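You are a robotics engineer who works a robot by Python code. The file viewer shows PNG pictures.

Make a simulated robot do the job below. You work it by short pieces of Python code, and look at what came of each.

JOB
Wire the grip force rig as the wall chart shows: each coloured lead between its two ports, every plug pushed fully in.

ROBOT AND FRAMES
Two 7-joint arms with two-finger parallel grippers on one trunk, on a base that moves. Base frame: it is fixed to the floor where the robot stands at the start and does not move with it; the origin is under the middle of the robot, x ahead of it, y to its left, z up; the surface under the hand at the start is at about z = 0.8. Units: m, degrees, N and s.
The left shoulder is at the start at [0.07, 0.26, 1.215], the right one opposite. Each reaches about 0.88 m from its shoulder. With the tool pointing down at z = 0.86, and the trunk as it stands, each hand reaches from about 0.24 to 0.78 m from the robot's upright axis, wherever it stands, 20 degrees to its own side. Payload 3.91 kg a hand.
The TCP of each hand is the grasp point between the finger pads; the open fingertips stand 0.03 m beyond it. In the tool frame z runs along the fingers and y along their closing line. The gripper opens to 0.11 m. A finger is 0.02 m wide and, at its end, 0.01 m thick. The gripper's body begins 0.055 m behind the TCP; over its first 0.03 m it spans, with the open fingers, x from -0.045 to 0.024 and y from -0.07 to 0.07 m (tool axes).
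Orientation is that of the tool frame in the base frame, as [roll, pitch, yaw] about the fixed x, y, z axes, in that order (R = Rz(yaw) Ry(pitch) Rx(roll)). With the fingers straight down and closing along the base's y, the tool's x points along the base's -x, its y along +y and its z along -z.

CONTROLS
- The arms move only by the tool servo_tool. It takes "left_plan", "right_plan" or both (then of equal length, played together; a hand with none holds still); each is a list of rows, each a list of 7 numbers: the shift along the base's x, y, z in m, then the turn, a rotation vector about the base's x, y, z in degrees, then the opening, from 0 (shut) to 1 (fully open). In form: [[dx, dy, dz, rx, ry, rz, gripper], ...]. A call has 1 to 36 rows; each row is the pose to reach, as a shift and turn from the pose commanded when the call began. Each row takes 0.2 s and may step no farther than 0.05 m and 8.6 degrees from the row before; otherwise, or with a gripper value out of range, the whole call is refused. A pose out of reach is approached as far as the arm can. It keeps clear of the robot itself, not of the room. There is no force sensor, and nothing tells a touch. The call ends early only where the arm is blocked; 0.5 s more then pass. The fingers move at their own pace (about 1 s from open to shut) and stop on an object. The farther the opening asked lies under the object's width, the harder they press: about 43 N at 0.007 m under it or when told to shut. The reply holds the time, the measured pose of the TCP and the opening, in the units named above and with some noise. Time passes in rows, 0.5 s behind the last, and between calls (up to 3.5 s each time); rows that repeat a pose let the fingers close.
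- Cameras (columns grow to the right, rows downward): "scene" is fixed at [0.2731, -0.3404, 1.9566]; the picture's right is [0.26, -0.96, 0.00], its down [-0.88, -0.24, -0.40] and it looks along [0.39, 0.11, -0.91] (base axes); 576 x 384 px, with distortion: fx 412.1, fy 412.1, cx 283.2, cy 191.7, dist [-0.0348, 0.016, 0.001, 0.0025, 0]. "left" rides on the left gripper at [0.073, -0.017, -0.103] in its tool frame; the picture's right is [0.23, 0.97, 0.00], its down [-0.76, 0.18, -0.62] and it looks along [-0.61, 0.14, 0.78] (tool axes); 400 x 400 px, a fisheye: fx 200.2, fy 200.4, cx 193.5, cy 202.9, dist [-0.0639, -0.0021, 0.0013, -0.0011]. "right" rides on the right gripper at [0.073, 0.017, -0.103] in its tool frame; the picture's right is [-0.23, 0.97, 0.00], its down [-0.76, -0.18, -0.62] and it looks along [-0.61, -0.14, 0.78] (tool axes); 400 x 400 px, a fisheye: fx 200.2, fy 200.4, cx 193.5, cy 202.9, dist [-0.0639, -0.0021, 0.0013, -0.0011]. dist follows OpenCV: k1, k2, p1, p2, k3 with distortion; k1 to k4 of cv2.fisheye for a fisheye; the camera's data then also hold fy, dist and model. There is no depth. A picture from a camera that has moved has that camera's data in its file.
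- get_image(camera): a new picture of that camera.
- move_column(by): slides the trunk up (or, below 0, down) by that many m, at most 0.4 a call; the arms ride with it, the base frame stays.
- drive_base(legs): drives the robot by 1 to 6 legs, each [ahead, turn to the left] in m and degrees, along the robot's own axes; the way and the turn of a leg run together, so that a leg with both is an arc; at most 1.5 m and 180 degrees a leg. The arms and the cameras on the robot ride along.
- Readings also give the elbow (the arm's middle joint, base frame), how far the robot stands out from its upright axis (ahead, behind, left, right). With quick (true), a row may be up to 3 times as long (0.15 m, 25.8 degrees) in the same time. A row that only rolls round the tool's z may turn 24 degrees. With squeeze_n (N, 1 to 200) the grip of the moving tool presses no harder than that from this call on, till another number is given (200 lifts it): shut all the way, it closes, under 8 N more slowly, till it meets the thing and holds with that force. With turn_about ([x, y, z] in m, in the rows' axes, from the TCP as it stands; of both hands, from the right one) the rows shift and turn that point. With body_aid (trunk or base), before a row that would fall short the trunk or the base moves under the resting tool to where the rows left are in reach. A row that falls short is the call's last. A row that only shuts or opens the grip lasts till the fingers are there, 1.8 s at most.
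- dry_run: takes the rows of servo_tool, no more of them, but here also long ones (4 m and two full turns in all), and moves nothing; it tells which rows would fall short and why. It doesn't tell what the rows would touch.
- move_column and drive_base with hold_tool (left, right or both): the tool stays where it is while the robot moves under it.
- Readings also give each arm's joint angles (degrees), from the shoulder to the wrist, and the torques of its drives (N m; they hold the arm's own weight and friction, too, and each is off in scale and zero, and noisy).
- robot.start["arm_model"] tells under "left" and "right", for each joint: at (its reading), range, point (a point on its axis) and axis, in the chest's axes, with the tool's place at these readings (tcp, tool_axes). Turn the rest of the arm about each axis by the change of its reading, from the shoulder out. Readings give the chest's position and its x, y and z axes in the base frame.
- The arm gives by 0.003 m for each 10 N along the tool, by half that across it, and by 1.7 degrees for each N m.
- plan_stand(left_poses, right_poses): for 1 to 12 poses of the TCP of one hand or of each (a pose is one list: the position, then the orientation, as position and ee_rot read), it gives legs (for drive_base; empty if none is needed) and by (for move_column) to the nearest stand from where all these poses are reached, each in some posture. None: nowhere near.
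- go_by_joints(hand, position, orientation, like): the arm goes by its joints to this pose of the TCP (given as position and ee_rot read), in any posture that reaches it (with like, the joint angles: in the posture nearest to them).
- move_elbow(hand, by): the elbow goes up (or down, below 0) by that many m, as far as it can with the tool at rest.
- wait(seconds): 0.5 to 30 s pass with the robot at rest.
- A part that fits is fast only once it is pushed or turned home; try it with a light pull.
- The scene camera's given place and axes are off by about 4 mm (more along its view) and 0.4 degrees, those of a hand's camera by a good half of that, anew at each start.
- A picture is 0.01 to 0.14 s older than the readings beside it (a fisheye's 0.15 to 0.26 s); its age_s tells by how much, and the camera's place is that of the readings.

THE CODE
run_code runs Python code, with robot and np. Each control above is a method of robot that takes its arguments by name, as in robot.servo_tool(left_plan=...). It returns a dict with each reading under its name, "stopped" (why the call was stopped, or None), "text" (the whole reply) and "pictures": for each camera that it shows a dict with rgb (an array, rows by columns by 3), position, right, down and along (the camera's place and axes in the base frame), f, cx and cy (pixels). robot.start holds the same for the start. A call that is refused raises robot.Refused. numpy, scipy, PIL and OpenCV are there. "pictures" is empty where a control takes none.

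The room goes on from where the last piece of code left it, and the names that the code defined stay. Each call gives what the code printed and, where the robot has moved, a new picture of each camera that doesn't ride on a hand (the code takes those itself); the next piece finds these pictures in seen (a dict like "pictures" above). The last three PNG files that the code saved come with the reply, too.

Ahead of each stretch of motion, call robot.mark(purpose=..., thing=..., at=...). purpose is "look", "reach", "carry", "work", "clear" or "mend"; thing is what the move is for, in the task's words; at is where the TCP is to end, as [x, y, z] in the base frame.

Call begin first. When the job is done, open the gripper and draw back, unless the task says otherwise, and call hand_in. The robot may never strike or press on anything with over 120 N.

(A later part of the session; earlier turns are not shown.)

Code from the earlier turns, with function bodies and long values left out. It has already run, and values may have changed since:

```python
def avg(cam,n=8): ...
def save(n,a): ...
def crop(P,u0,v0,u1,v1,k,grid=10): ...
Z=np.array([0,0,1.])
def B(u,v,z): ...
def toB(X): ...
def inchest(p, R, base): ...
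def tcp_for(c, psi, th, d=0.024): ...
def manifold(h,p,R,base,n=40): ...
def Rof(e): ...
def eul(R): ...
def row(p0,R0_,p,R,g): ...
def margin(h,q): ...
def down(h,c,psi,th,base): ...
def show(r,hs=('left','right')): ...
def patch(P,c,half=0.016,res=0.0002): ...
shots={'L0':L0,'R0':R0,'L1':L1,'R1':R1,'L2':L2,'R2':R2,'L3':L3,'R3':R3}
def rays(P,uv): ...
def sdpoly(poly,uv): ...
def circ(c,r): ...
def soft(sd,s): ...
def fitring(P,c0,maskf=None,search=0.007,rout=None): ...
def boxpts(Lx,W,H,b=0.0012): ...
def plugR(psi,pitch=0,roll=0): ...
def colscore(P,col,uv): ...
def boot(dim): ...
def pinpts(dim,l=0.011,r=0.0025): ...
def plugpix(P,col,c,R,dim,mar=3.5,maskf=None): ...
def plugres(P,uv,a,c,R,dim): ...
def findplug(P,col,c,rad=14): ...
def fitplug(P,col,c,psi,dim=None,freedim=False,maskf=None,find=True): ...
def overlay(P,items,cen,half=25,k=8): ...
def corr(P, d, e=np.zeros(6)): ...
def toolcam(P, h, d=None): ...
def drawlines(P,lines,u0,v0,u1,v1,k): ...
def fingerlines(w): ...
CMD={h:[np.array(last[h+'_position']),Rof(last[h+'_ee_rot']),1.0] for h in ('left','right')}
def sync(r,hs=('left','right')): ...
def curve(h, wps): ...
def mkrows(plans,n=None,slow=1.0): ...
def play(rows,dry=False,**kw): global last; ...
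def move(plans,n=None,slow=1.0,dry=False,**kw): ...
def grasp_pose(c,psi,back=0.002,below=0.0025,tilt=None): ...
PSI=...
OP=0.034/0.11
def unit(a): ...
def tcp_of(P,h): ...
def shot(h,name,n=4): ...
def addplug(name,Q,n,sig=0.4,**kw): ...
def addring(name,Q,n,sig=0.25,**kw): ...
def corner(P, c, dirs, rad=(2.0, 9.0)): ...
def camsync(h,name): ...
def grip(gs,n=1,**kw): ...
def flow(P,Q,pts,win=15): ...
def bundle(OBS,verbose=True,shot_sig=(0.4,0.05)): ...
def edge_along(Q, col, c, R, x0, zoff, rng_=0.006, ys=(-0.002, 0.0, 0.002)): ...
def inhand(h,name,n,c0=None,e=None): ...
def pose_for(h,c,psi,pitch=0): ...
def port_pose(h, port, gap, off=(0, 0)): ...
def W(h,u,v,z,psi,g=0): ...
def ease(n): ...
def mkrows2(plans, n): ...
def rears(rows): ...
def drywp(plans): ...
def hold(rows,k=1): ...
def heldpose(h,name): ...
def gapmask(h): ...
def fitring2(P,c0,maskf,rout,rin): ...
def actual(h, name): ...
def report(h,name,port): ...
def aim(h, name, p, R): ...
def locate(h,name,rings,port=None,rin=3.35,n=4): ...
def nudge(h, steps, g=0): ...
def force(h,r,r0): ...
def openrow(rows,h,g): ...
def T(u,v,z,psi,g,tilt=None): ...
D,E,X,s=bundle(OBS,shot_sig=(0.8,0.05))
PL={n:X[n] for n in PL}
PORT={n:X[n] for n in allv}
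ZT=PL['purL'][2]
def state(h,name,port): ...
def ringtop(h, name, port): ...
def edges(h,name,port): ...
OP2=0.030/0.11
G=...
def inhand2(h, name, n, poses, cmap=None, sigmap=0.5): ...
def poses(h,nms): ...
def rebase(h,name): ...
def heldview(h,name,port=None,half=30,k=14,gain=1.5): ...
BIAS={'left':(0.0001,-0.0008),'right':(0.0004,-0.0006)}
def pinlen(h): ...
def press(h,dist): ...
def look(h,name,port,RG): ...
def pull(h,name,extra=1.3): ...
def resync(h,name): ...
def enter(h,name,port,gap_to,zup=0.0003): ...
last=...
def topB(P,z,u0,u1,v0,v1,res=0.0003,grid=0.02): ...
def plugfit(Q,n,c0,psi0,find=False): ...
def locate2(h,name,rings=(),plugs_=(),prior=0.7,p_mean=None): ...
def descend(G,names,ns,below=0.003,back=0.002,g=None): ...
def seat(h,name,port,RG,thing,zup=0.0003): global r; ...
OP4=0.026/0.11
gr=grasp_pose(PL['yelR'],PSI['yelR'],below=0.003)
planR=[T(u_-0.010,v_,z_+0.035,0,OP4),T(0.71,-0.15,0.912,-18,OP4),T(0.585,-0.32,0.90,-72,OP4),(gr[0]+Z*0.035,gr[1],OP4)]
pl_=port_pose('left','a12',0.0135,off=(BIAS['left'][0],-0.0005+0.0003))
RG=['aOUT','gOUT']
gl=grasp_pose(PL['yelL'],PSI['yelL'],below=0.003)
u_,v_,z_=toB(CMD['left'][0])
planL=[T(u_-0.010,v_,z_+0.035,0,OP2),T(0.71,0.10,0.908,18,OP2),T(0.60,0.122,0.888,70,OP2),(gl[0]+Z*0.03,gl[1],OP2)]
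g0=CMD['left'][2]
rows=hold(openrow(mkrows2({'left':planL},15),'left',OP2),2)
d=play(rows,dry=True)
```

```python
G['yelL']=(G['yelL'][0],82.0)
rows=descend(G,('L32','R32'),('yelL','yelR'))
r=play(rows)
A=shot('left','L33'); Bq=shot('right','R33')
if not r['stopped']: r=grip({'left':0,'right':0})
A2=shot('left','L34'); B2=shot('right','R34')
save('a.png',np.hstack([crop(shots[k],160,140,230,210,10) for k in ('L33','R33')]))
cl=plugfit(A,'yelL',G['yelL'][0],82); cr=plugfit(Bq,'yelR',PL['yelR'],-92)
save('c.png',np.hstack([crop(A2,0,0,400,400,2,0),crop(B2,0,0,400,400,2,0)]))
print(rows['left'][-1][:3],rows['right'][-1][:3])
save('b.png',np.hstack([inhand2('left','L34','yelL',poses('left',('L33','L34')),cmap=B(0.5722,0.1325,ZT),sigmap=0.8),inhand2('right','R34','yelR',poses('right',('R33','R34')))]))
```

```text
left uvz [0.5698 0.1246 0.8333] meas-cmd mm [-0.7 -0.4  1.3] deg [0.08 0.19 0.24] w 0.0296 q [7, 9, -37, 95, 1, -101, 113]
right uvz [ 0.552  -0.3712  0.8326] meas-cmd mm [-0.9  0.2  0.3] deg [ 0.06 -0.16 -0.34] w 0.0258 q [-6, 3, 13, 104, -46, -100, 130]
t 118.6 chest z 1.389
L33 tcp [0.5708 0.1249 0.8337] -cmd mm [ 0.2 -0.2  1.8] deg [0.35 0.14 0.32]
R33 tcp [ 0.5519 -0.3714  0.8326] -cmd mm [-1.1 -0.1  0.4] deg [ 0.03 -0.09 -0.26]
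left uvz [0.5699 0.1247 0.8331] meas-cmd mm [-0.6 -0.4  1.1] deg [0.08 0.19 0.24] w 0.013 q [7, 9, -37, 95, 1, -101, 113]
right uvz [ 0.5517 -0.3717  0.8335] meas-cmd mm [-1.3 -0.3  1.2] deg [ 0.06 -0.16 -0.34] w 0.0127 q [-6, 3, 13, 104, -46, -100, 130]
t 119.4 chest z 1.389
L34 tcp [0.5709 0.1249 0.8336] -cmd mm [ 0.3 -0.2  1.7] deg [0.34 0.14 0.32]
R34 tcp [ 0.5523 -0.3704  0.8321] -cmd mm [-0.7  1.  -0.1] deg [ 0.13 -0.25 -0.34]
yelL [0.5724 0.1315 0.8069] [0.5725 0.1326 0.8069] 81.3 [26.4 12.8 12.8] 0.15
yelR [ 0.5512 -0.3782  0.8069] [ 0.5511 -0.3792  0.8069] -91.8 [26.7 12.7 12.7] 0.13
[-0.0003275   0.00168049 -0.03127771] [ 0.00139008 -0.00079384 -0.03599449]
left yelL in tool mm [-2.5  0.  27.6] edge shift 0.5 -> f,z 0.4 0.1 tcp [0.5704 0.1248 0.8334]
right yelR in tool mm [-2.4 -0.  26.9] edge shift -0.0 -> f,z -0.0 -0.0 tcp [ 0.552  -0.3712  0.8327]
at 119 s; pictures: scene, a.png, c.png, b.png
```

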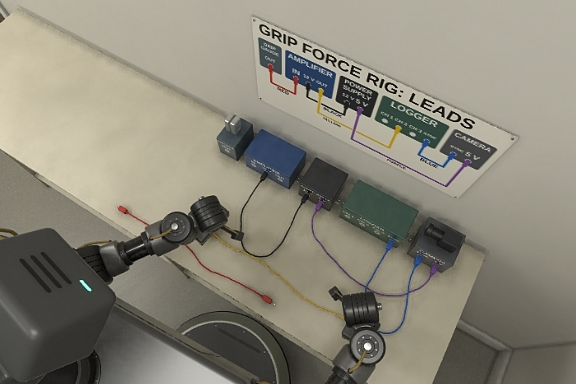

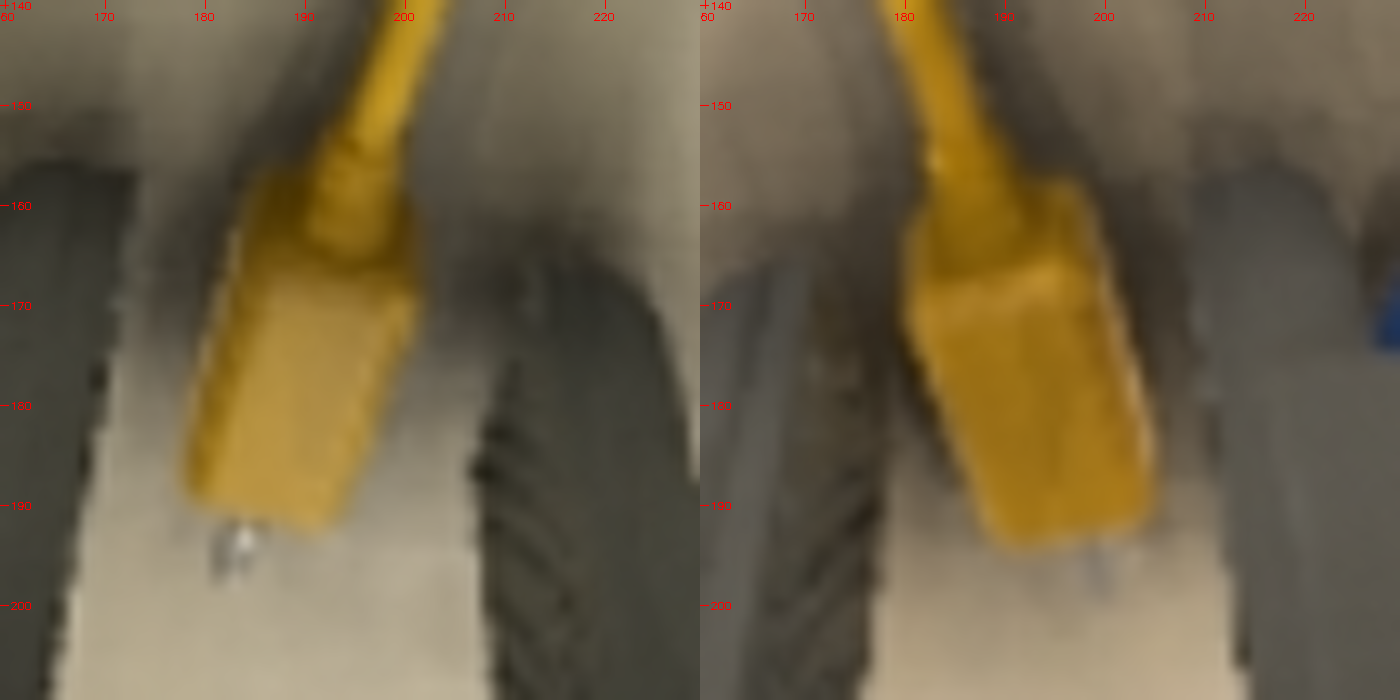

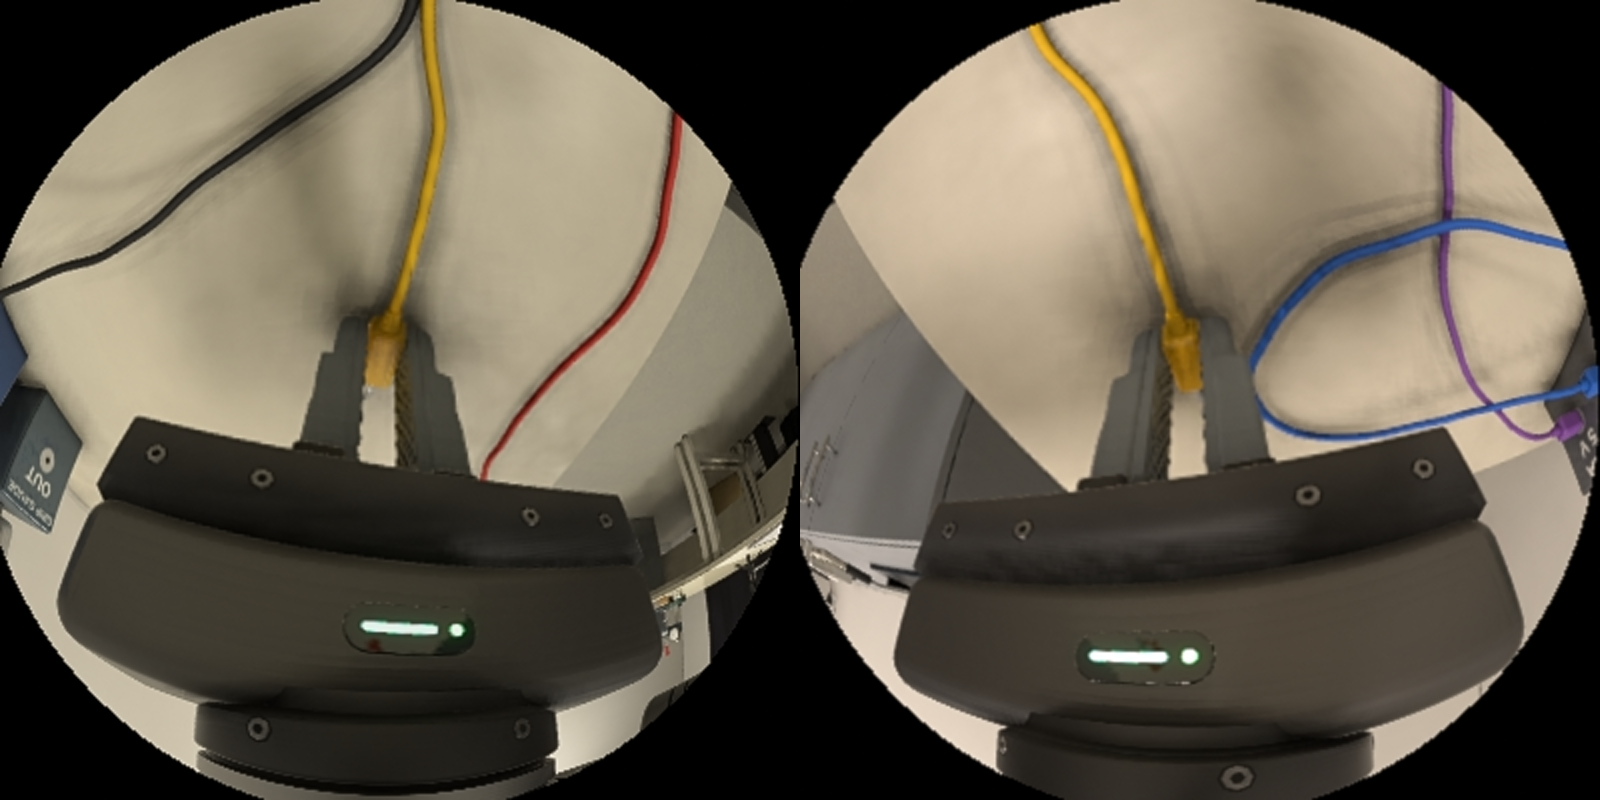

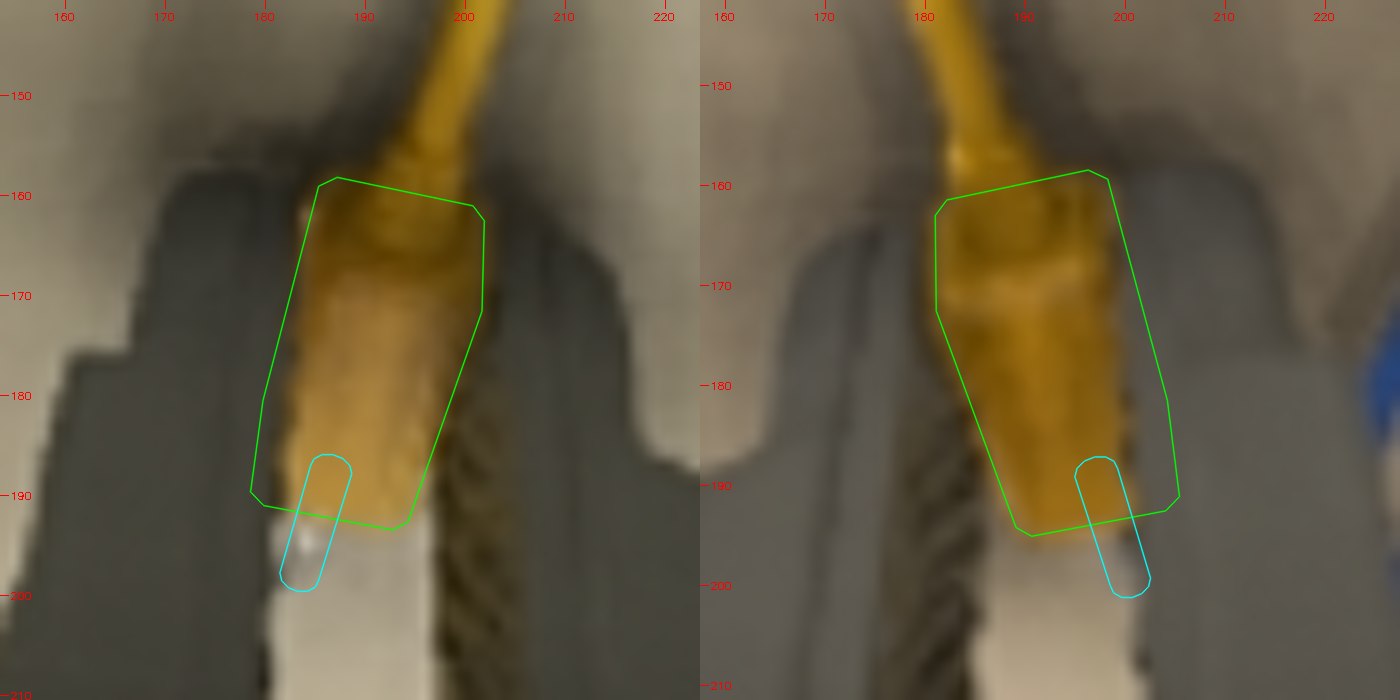

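```python
rebase('left','L34'); rebase('right','R34')
pl_=port_pose('left','aOUT',0.0175,off=(BIAS['left'][0],BIAS['left'][1]+0.0003))
pr=port_pose('right','CH2',0.0195,off=(BIAS['right'][0],BIAS['right'][1]+0.0003))
carry={'left':[W('left',0.566,0.127,0.85,80),W('left',0.605,0.108,0.876,62),W('left',0.685,0.055,0.876,24),W('left',0.745,0.032,0.848,3),pl_+(0,)],
       'right':[W('right',0.549,-0.374,0.85,-89),W('right',0.590,-0.350,0.876,-68),W('right',0.68,-0.275,0.876,-26),W('right',0.743,-0.246,0.848,-3),pr+(0,)]}
rows=hold(mkrows2(carry,20),2); print(rears(rows))
d=play(rows,dry=True)
d2=drywp({'left':carry['left']+[port_pose('left','aOUT',-0.012)+(0,)],'right':carry['right']+[port_pose('right','CH2',-0.012)+(0,)]})
if 'every row' in d['text'] and 'every row' in d2['text']:
    robot.mark(purpose='carry',thing='yellow lead to amplifier OUT and logger CH 2',at=list(pl_[0]))
    r=play(rows); r0=r
    RGL=['aIN','gOUT']; RGR=['CH1','CH3']
    locate('left','L35',RGL,port='aOUT',rin=2.4); report('left','L35','aOUT')
    locate('right','R35',RGR,port='CH2',rin=2.4); report('right','R35','CH2')
    save('b.png',np.hstack([heldview('left','L35','aOUT',k=12),heldview('right','R35','CH2',k=12)])); save('a.png',np.hstack([crop(shots[k],0,0,400,400,2,0) for k in('L35','R35')]))
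```

```text
[0.464 0.456 0.448 0.437 0.425 0.413 0.399 0.384 0.367 0.351 0.336 0.322
 0.31  0.3   0.291 0.282 0.275 0.274 0.274 0.274 0.274 0.274]
dry 22 rows: every row is in reach
dry 6 rows: every row is in reach
left uvz [0.766  0.0295 0.8647] meas-cmd mm [-0.2 -0.7 -1.5] deg [-0.08  0.76  0.04] w 0.013 q [32, -6, -28, 59, -27, -78, 50]
right uvz [ 0.7633 -0.2444  0.8656] meas-cmd mm [-0.3 -0.8  0.1] deg [ 0.01  0.33 -0.14] w 0.0127 q [25, 8, -8, 72, -58, -80, 68]
t 124.5 chest z 1.3887
L35 tcp [0.7664 0.0306 0.8657] -cmd mm [ 0.2  0.4 -0.5] deg [-0.04  0.64  0.  ]
partial ring d mm [-0.    1.93  0.47] [9.01 2.24] 214 5.9
shot err [ 0.23 -1.5  -0.71] [-0.03  0.01 -0.02] res px [ 0.1  -0.02 -0.14 -0.04 -0.16  0.01]
L35 aOUT gap mm 17.4 tip off v,z mm [-1.09 -1.81] yaw,pitch [-0.18 -0.65]
R35 tcp [ 0.7634 -0.2438  0.8655] -cmd mm [-0.2 -0.2  0. ] deg [-0.04  0.22 -0.04]
skip CH3 0.59672236 7.944400046209744
partial ring d mm [-0.   -0.4  -0.34] [9.08 2.54] 182 4.4
shot err [ 0.62 -0.07 -0.06] [ 0.   -0.01 -0.  ] res px [-0.1   0.07  0.21 -0.1 ]
R35 CH2 gap mm 19.2 tip off v,z mm [ 0.11 -0.46] yaw,pitch [-0.2  -0.21]
at 125 s; pictures: scene, b.png, a.png
```

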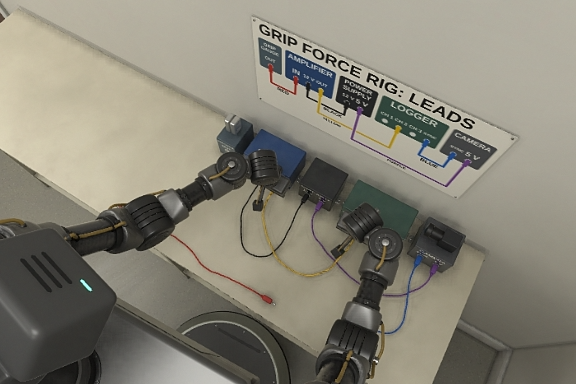

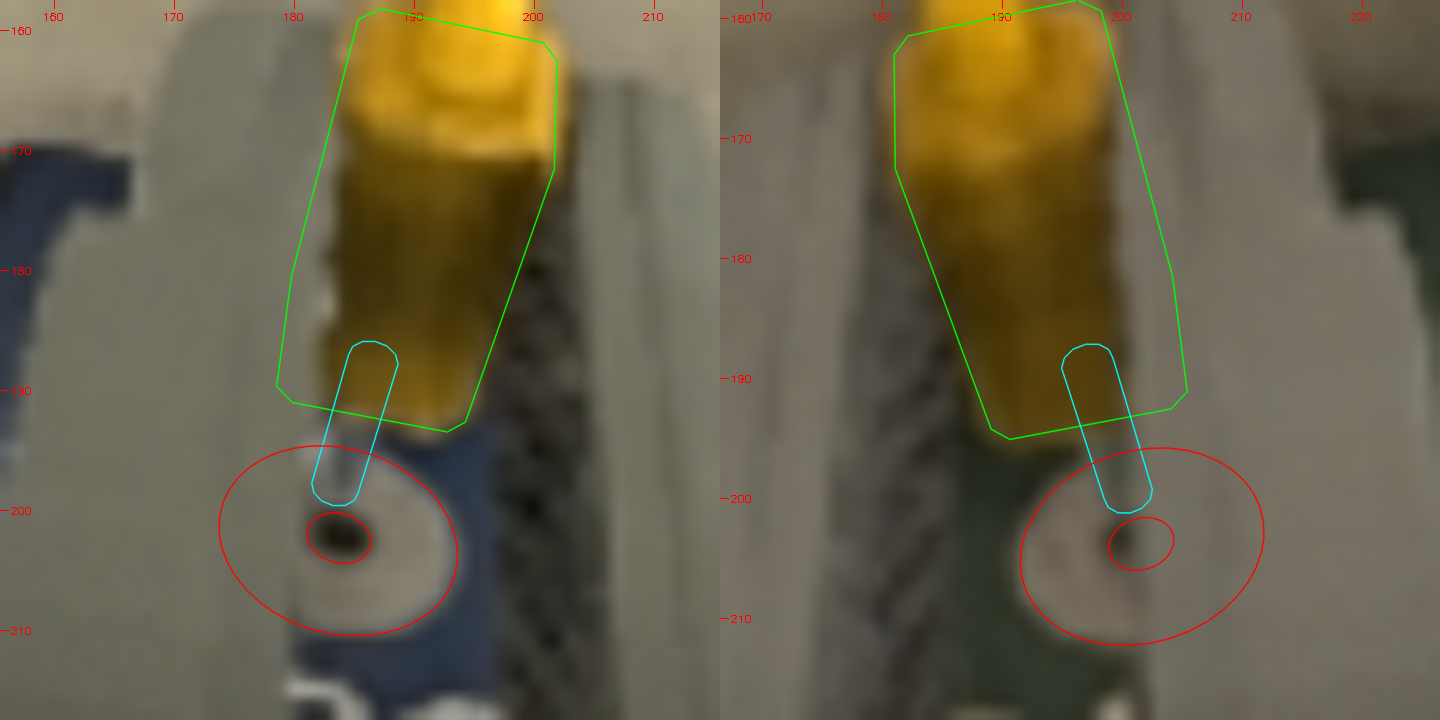

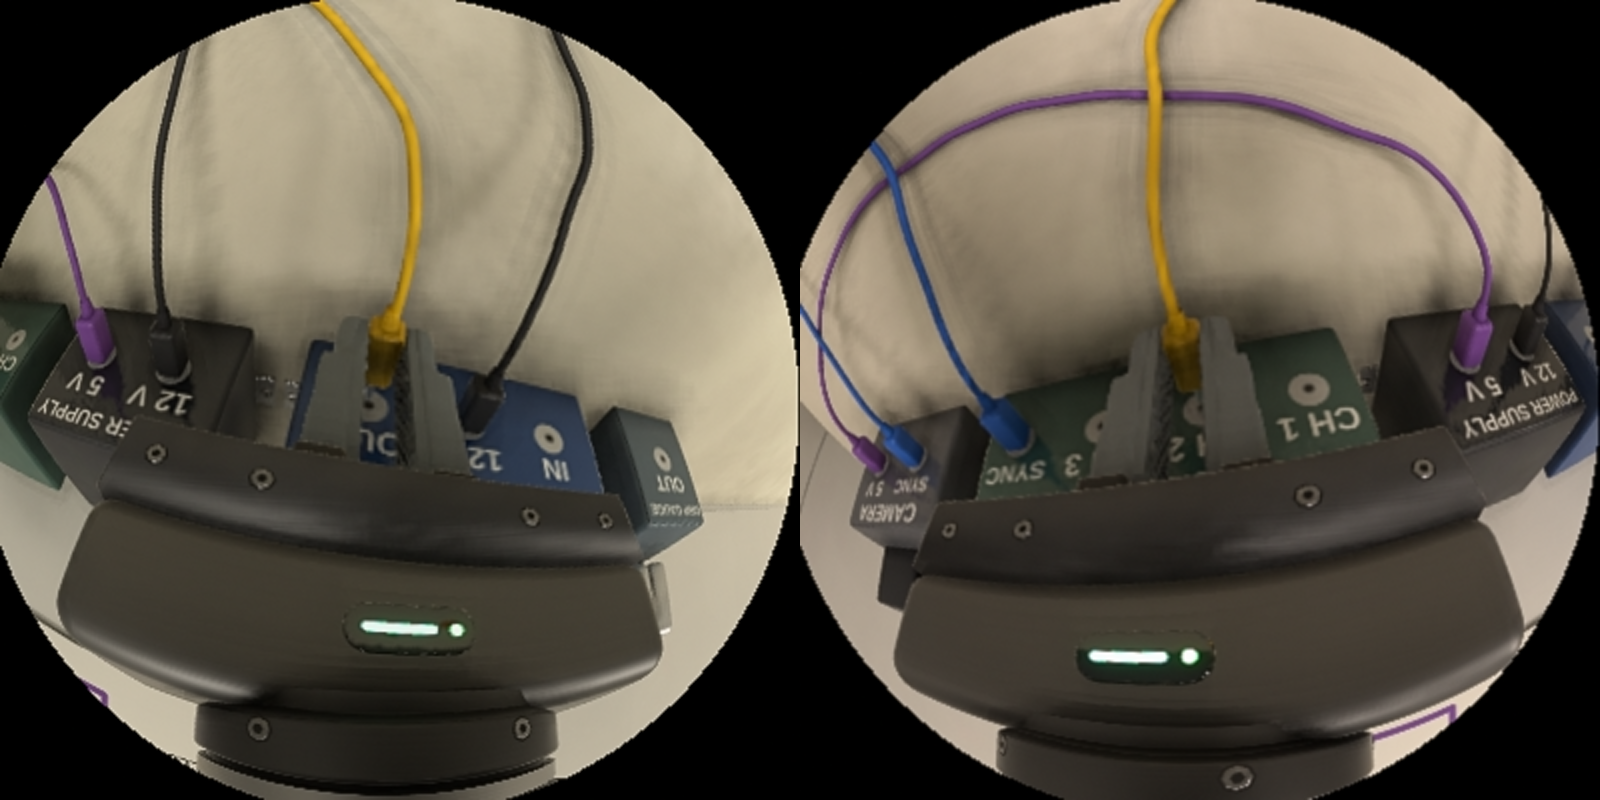

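```python
def edges(h,name,port):
    zs,I=ringtop(h,name,port); g=I[:,1]; d=np.gradient(g)
    i2=np.argmin(np.where((zs>0.007)&(zs<0.011),d,0)); 
    print(name,'ring edge %.1f mm'%(zs[i2]*1e3), g[::10].round(0))
ok=seat('left','L35','aOUT',RGL,'yellow plug into amplifier OUT'); print(ok)
RGR=['CH1']
locate('right','R36',RGR,port='CH2',rin=2.4); report('right','R36','CH2')
```

```text
left uvz [0.7736 0.0317 0.866 ] meas-cmd mm [-1.5  0.4 -1.4] deg [-0.35  0.71 -0.42] w 0.013 q [33, -6, -28, 58, -27, -77, 50]
right uvz [ 0.7634 -0.2446  0.8656] meas-cmd mm [-0.3 -1.   0.1] deg [ 0.01  0.33 -0.14] w 0.0127 q [25, 8, -8, 72, -58, -80, 68]
t 125.9 chest z 1.3887
L36 tcp [0.774  0.031  0.8659] -cmd mm [-1.1 -0.3 -1.5] deg [-0.31  0.68 -0.39]
shot err [-0.55  0.07 -0.5 ] [0.   0.01 0.  ] res px [ 0.02 -0.08 -0.    0.05]
L36 aOUT gap mm 10.3 tip off v,z mm [ 0.71 -1.01] yaw,pitch [-0.53 -0.05]
force [4.5 2.6 0. ]
left uvz [0.7833 0.0312 0.8659] meas-cmd mm [-11.1  -0.   -1.5] deg [-0.05  1.51 -0.35] w 0.013 q [36, -7, -28, 52, -26, -75, 48]
right uvz [ 0.7608 -0.2443  0.8687] meas-cmd mm [-2.8 -0.8  3.2] deg [-0.08  0.23 -0.06] w 0.0127 q [25, 8, -8, 72, -58, -80, 68]
t 127.6 chest z 1.3892
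L37 tcp [0.7841 0.0313 0.8662] -cmd mm [-10.2   0.1  -1.2] deg [ 0.07  1.49 -0.41]
shot err [ 0.56 -0.52 -0.75] [-0.03  0.   -0.01] res px [ 0.02  0.06 -0.12 -0.1 ]
L37 aOUT gap mm -0.5 tip off v,z mm [ 0.46 -1.43] yaw,pitch [-0.57 -0.85]
force [24.6  5.3 -3.4]
L37 ring edge 8.3 mm [31. 34. 38. 39. 40. 40. 40. 37. 34. 33. 28. 20. 16. 14. 14. 22. 40. 49.]
left uvz [0.7828 0.0313 0.8655] meas-cmd mm [ 0.7  0.  -1.9] deg [-0.35  0.41 -0.22] w 0.0126 q [35, -6, -28, 55, -26, -75, 49]
right uvz [ 0.7653 -0.2442  0.866 ] meas-cmd mm [ 1.7 -0.6  0.5] deg [ 0.01  0.33 -0.14] w 0.0127 q [25, 8, -8, 72, -58, -80, 68]
t 128.8 chest z 1.3893
L38 tcp [0.7844 0.0297 0.8657] -cmd mm [ 2.3 -1.6 -1.6] deg [-0.38  0.41 -0.29]
shot err [-0.35  0.85 -0.22] [0.   0.01 0.  ] res px [ 0.12 -0.03 -0.11  0.01]
L38 aOUT gap mm -0.5 tip off v,z mm [ 0.18 -0.71] yaw,pitch [-0.42  0.24]
force [-2.4  2.2  2.2]
L38 ring edge 9.4 mm [33. 35. 39. 41. 41. 42. 43. 40. 35. 33. 34. 30. 18. 13. 14. 16. 32. 46.]
True
R36 tcp [ 0.7651 -0.2438  0.8649] -cmd mm [ 1.4 -0.2 -0.5] deg [-0.12  0.33 -0.1 ]
partial ring d mm [ 0.   -0.09  0.12] [9.05 2.52] 183 4.2
shot err [ 0.37 -0.21 -0.2 ] [ 0.   -0.   -0.01] res px [-0.08  0.07  0.14 -0.13]
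R36 CH2 gap mm 17.8 tip off v,z mm [-0.15 -1.22] yaw,pitch [-0.27 -0.33]
at 129 s; pictures: scene, b.png
```

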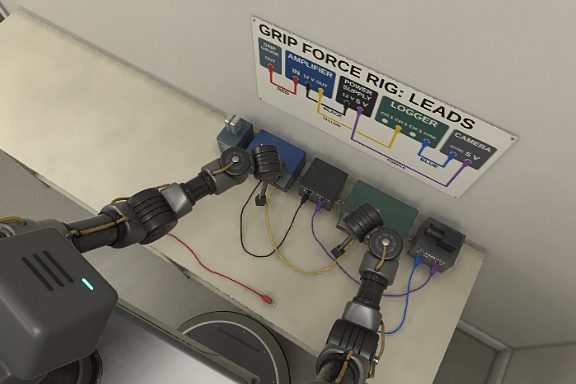

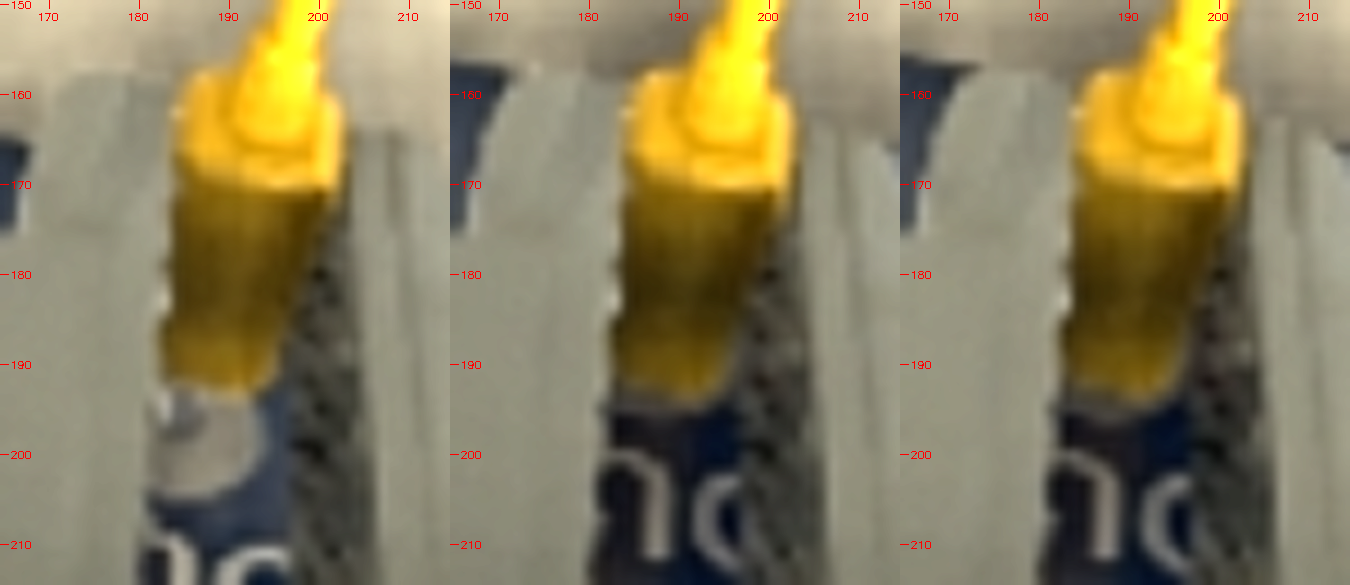

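```python
robot.mark(purpose='clear',thing='yellow plug in amplifier OUT',at=list(CMD['left'][0]))
r=grip({'left':OP4})
locate('right','R37',RGR,port='CH2',rin=2.4); report('right','R37','CH2'); r0=r
ok=seat('right','R37','CH2',RGR,'yellow plug into logger CH 2'); print(ok)
```

```text
left uvz [0.7817 0.0321 0.8662] meas-cmd mm [-0.5  0.8 -1.2] deg [-0.35  0.41 -0.22] w 0.0256 q [34, -6, -28, 55, -26, -76, 49]
right uvz [ 0.7643 -0.2441  0.8654] meas-cmd mm [ 0.6 -0.5 -0.1] deg [-0.08  0.33 -0.16] w 0.0127 q [25, 8, -8, 72, -58, -80, 68]
t 129.9 chest z 1.3903
R37 tcp [ 0.7639 -0.2433  0.867 ] -cmd mm [0.3 0.3 1.5] deg [-0.01  0.27 -0.11]
partial ring d mm [-0.    0.28  1.93] [9.09 2.56] 180 4.2
shot err [ 0.03 -0.71 -1.74] [-0.01  0.02 -0.01] res px [-0.16  0.02  0.26 -0.12]
R37 CH2 gap mm 19.4 tip off v,z mm [-0.1  -0.69] yaw,pitch [-0.28 -0.28]
left uvz [0.7799 0.0317 0.8679] meas-cmd mm [-2.2  0.4  0.5] deg [-0.35  0.41 -0.22] w 0.0256 q [34, -6, -28, 56, -26, -76, 49]
right uvz [ 0.7728 -0.2441  0.8652] meas-cmd mm [-1.9 -0.9 -0.5] deg [ 0.1   0.31 -0.24] w 0.0127 q [27, 8, -9, 70, -56, -78, 67]
t 131.6 chest z 1.3903
R38 tcp [ 0.7733 -0.2442  0.8659] -cmd mm [-1.4 -1.   0.2] deg [ 0.06  0.18 -0.06]
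shot err [ 0.27 -0.02  0.3 ] [ 0.   -0.01 -0.  ] res px [0.   0.02]
R38 CH2 gap mm 9.5 tip off v,z mm [-0.1   0.51] yaw,pitch [-0.1   0.11]
force [ 1.7  2.  -1.4]
left uvz [0.7763 0.0334 0.8717] meas-cmd mm [-5.8  2.1  4.3] deg [ 0.04  0.21 -0.23] w 0.0256 q [34, -6, -28, 56, -26, -76, 49]
right uvz [ 0.7823 -0.243   0.8663] meas-cmd mm [-11.5   0.3   0.6] deg [-0.3   1.11  0.28] w 0.0127 q [29, 8, -10, 66, -55, -77, 66]
t 133.5 chest z 1.3891
R39 tcp [ 0.7819 -0.2437  0.8659] -cmd mm [-12.   -0.5   0.2] deg [-0.32  1.19  0.23]
shot err [ 0.4  -0.3   0.34] [-0.   -0.01 -0.01] res px [-0.01  0.03]
R39 CH2 gap mm 1.2 tip off v,z mm [ 0.04 -0.1 ] yaw,pitch [ 0.18 -0.9 ]
force [28.6  2.3 -5.5]
R39 ring edge 8.8 mm [30. 30. 30. 29. 30. 29. 28. 26. 19. 15. 14. 10.  9. 12. 15. 21. 28. 31.]
False
at 134 s; pictures: scene, b.png
```

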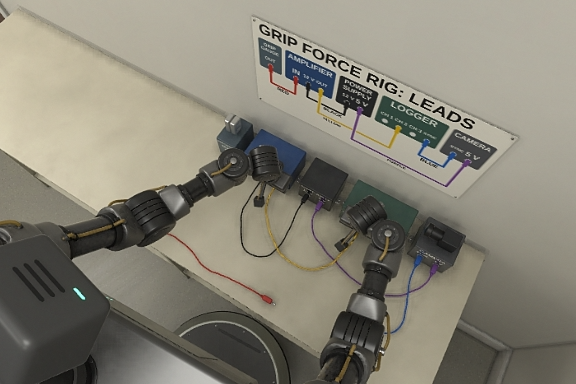

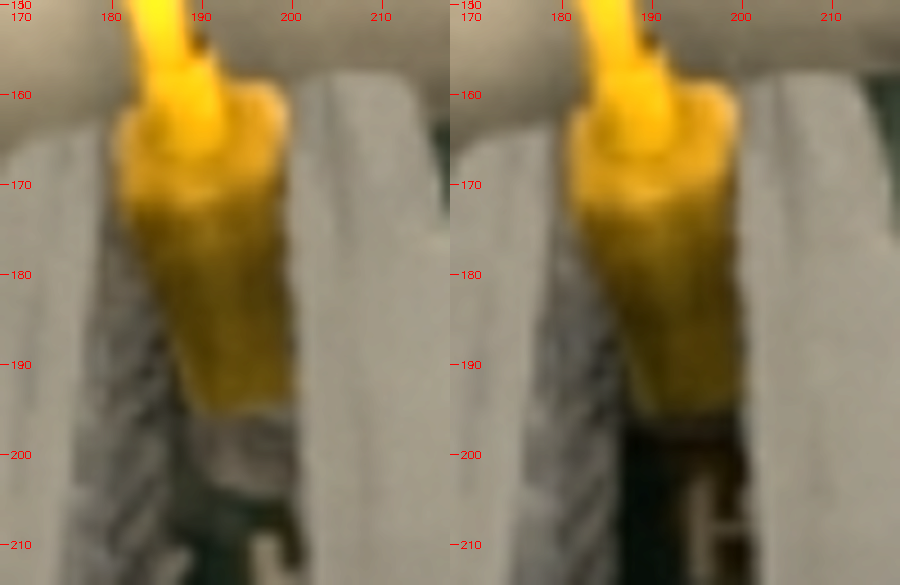

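```python
robot.mark(purpose='work',thing='light pull on the yellow plug',at=list(port_pose('right','CH2',0)[0]))
r=pull('right','R39',2.5); im=look('right','R40','CH2',RGR); edges('right','R40','CH2')
save('b.png',np.hstack([crop(shots[k],168,150,218,215,9) for k in('R20','R39','R40')])*2.5)
A=shot('left','L39'); save('a.png',crop(A,120,120,280,240,8)*1.4)
for hd in (15,18,21,24):
    base=(0.183,-0.058,hd,1.39)
    print(hd,[round(down(h,c,psi,12,base)[0]) for h,c,psi in [('left',PL['redL'],90),('left',PL['redL']+Z*0.035,90),('right',PL['redR'],-90),('right',PL['redR']+Z*0.035,-90),('left',PORT['gOUT'],0),('right',PORT['aIN'],0),('left',PORT['aIN'],0)]])
for hd in (4,-5):
    base=(0.183,-0.058,hd,1.39)
    print(hd,[round(down(h,c,psi,12,base)[0]) for h,c,psi in [('left',PL['redL'],90),('left',PL['redL']+Z*0.035,90),('right',PL['redR'],-90),('right',PL['redR']+Z*0.035,-90),('left',PORT['gOUT'],0),('right',PORT['aIN'],0),('left',PORT['aIN'],0)]])
```

```text
left uvz [0.782  0.0335 0.8675] meas-cmd mm [-0.1  2.2  0.1] deg [ 0.04  0.51 -0.23] w 0.0256 q [35, -6, -28, 55, -26, -76, 49]
right uvz [ 0.7818 -0.243   0.8658] meas-cmd mm [2.  0.2 0.1] deg [-0.    0.21  0.04] w 0.0127 q [28, 9, -10, 69, -55, -77, 66]
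t 134.6 chest z 1.3907
R40 tcp [ 0.7813 -0.2442  0.8665] -cmd mm [ 1.4 -1.   0.9] deg [0.09 0.2  0.05]
shot err [-0.14 -0.15 -0.19] [-0.  0. -0.] res px [-0.01 -0.01]
R40 CH2 gap mm 2.0 tip off v,z mm [-0.2   0.62] yaw,pitch [0.01 0.08]
force [-0.3  1.7 -1.1]
R40 ring edge 8.6 mm [31. 31. 31. 31. 32. 31. 30. 27. 19. 16. 15. 11. 12. 14. 14. 16. 24. 28.]
L39 tcp [0.7822 0.0324 0.8678] -cmd mm [0.  1.2 0.4] deg [ 0.02  0.47 -0.24]
15 [22, 16, 8, 2, 12, -99, 8]
18 [22, 16, 8, 2, 6, 6, 3]
21 [22, 16, 8, 2, -99, 12, -99]
24 [23, 16, 8, 2, -99, 16, -99]
4 [23, 16, 8, 2, 23, -99, 21]
-5 [24, 18, 10, 3, 28, -99, 28]
at 135 s; pictures: scene, b.png, a.png
```

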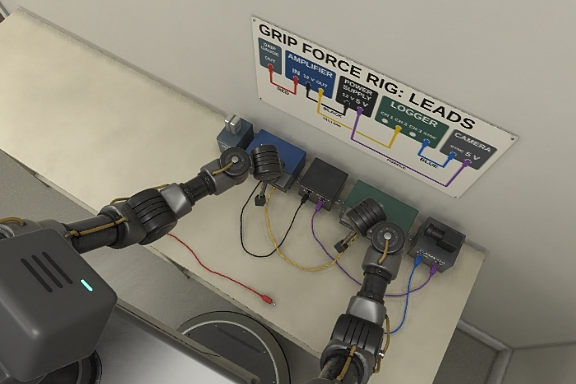

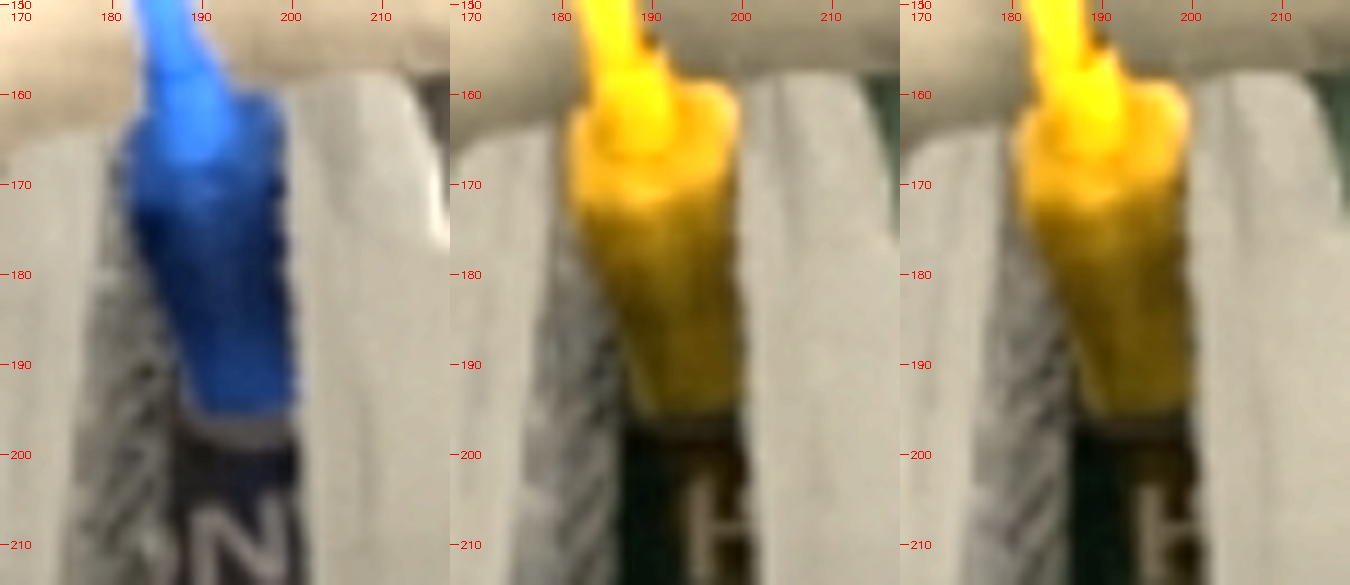

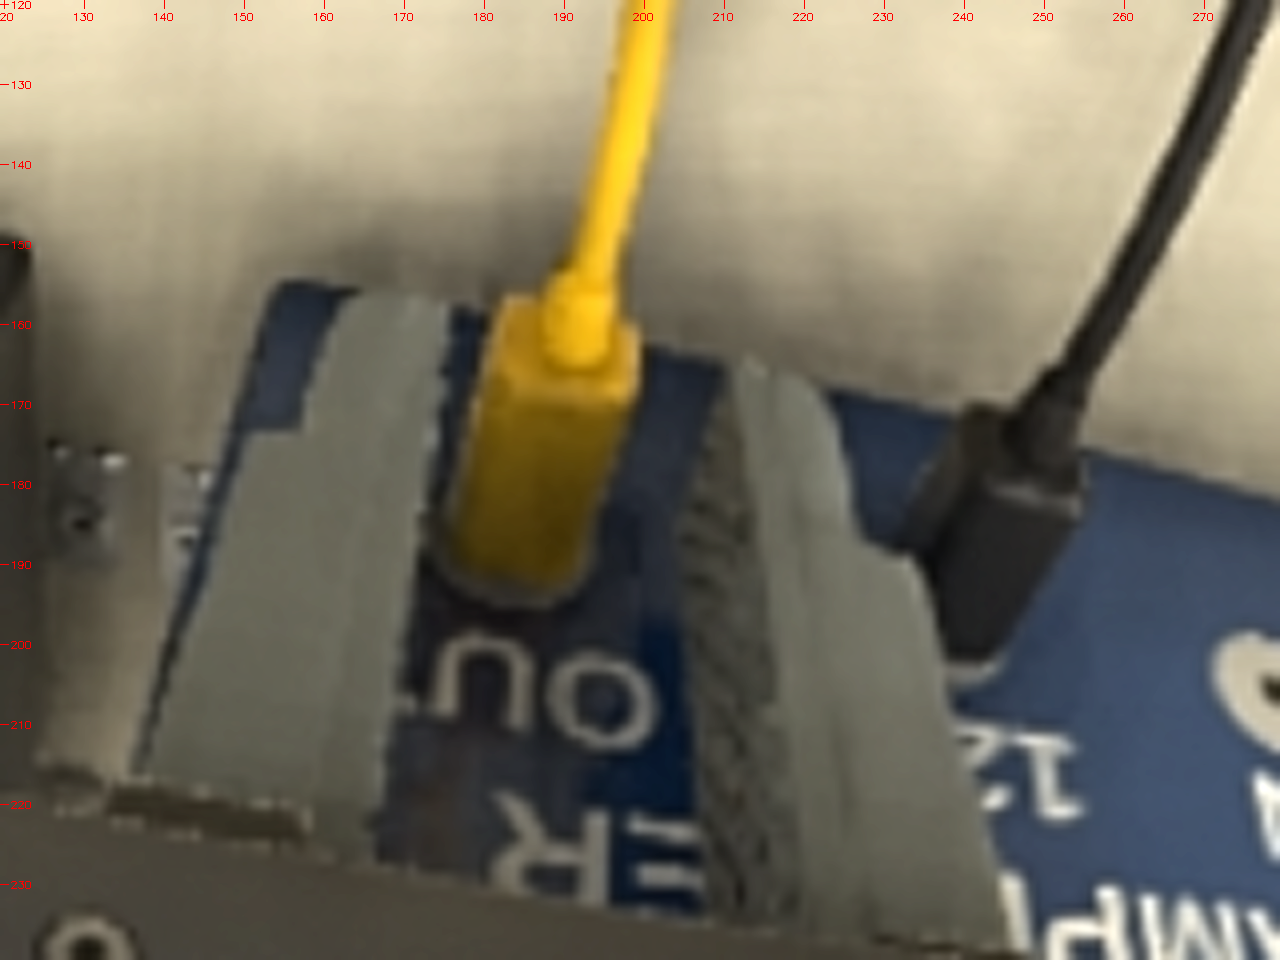

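```python
gl=grasp_pose(PL['redL'],PSI['redL'],below=0.003); gr=grasp_pose(PL['redR'],PSI['redR'],below=0.003,tilt=8)
u_,v_,z_=toB(CMD['left'][0]); planL=[T(u_-0.010,v_+0.001,z_+0.035,0,OP4),T(0.71,0.12,0.908,18,OP2),T(0.55,0.33,0.89,70,OP),(gl[0]+Z*0.03,gl[1],OP)]
u_,v_,z_=toB(CMD['right'][0]); planR=[T(u_-0.010,v_,z_+0.035,0,OP2),T(0.70,-0.215,0.902,-20,OP2,11),T(0.555,-0.14,0.875,-70,OP,9),(gr[0]+Z*0.025,gr[1],OP)]
g0=CMD['right'][2]; CMD['right'][2]=OP2
rows=hold(openrow(mkrows2({'left':planL,'right':planR},18),'right',OP2),2); CMD['right'][2]=g0
d=play(rows,dry=True)
d2=drywp({'left':planL+[(gl[0],gl[1],OP)],'right':planR+[(gr[0],gr[1],OP)]})
if 'every row' in d['text'] and 'every row' in d2['text']:
    robot.mark(purpose='reach',thing='red lead plugs',at=list(gl[0]))
    r=play(rows)
    A=shot('left','L40'); Bq=shot('right','R41')
    save('a.png',np.hstack([crop(A,0,0,400,400,2,0),crop(Bq,0,0,400,400,2,0)]))
    save('b.png',np.hstack([plugfit(A,'redL',PL['redL'],PSI['redL']),plugfit(Bq,'redR',PL['redR'],PSI['redR'])]))
```

```text
dry 21 rows: every row is in reach
dry 5 rows: every row is in reach
left uvz [0.4884 0.3859 0.8621] meas-cmd mm [-1.2  1.1 -1.2] deg [-0.6  -0.1  -0.32] w 0.0338 q [-10, 7, 18, 110, -9, -98, 78]
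right uvz [ 0.4921 -0.1103  0.859 ] meas-cmd mm [1.9 2.2 0.4] deg [0.4  0.2  0.07] w 0.0338 q [-5, -2, -30, 106, -33, -110, 155]
t 139.5 chest z 1.39
L40 tcp [0.49   0.3855 0.8637] -cmd mm [0.4 0.7 0.5] deg [-0.71 -0.09 -0.36]
R41 tcp [ 0.4913 -0.1107  0.8593] -cmd mm [1.1 1.9 0.7] deg [0.17 0.28 0.13]
redL [0.4899 0.393  0.8069] [0.4895 0.393  0.8069] 89.7 [25.4 13.1 13.1] 0.09
redR [ 0.4898 -0.1174  0.8069] [ 0.4903 -0.1187  0.8069] -90.2 [26.4 12.6 12.6] 0.07
at 140 s; pictures: scene, a.png, b.png
```

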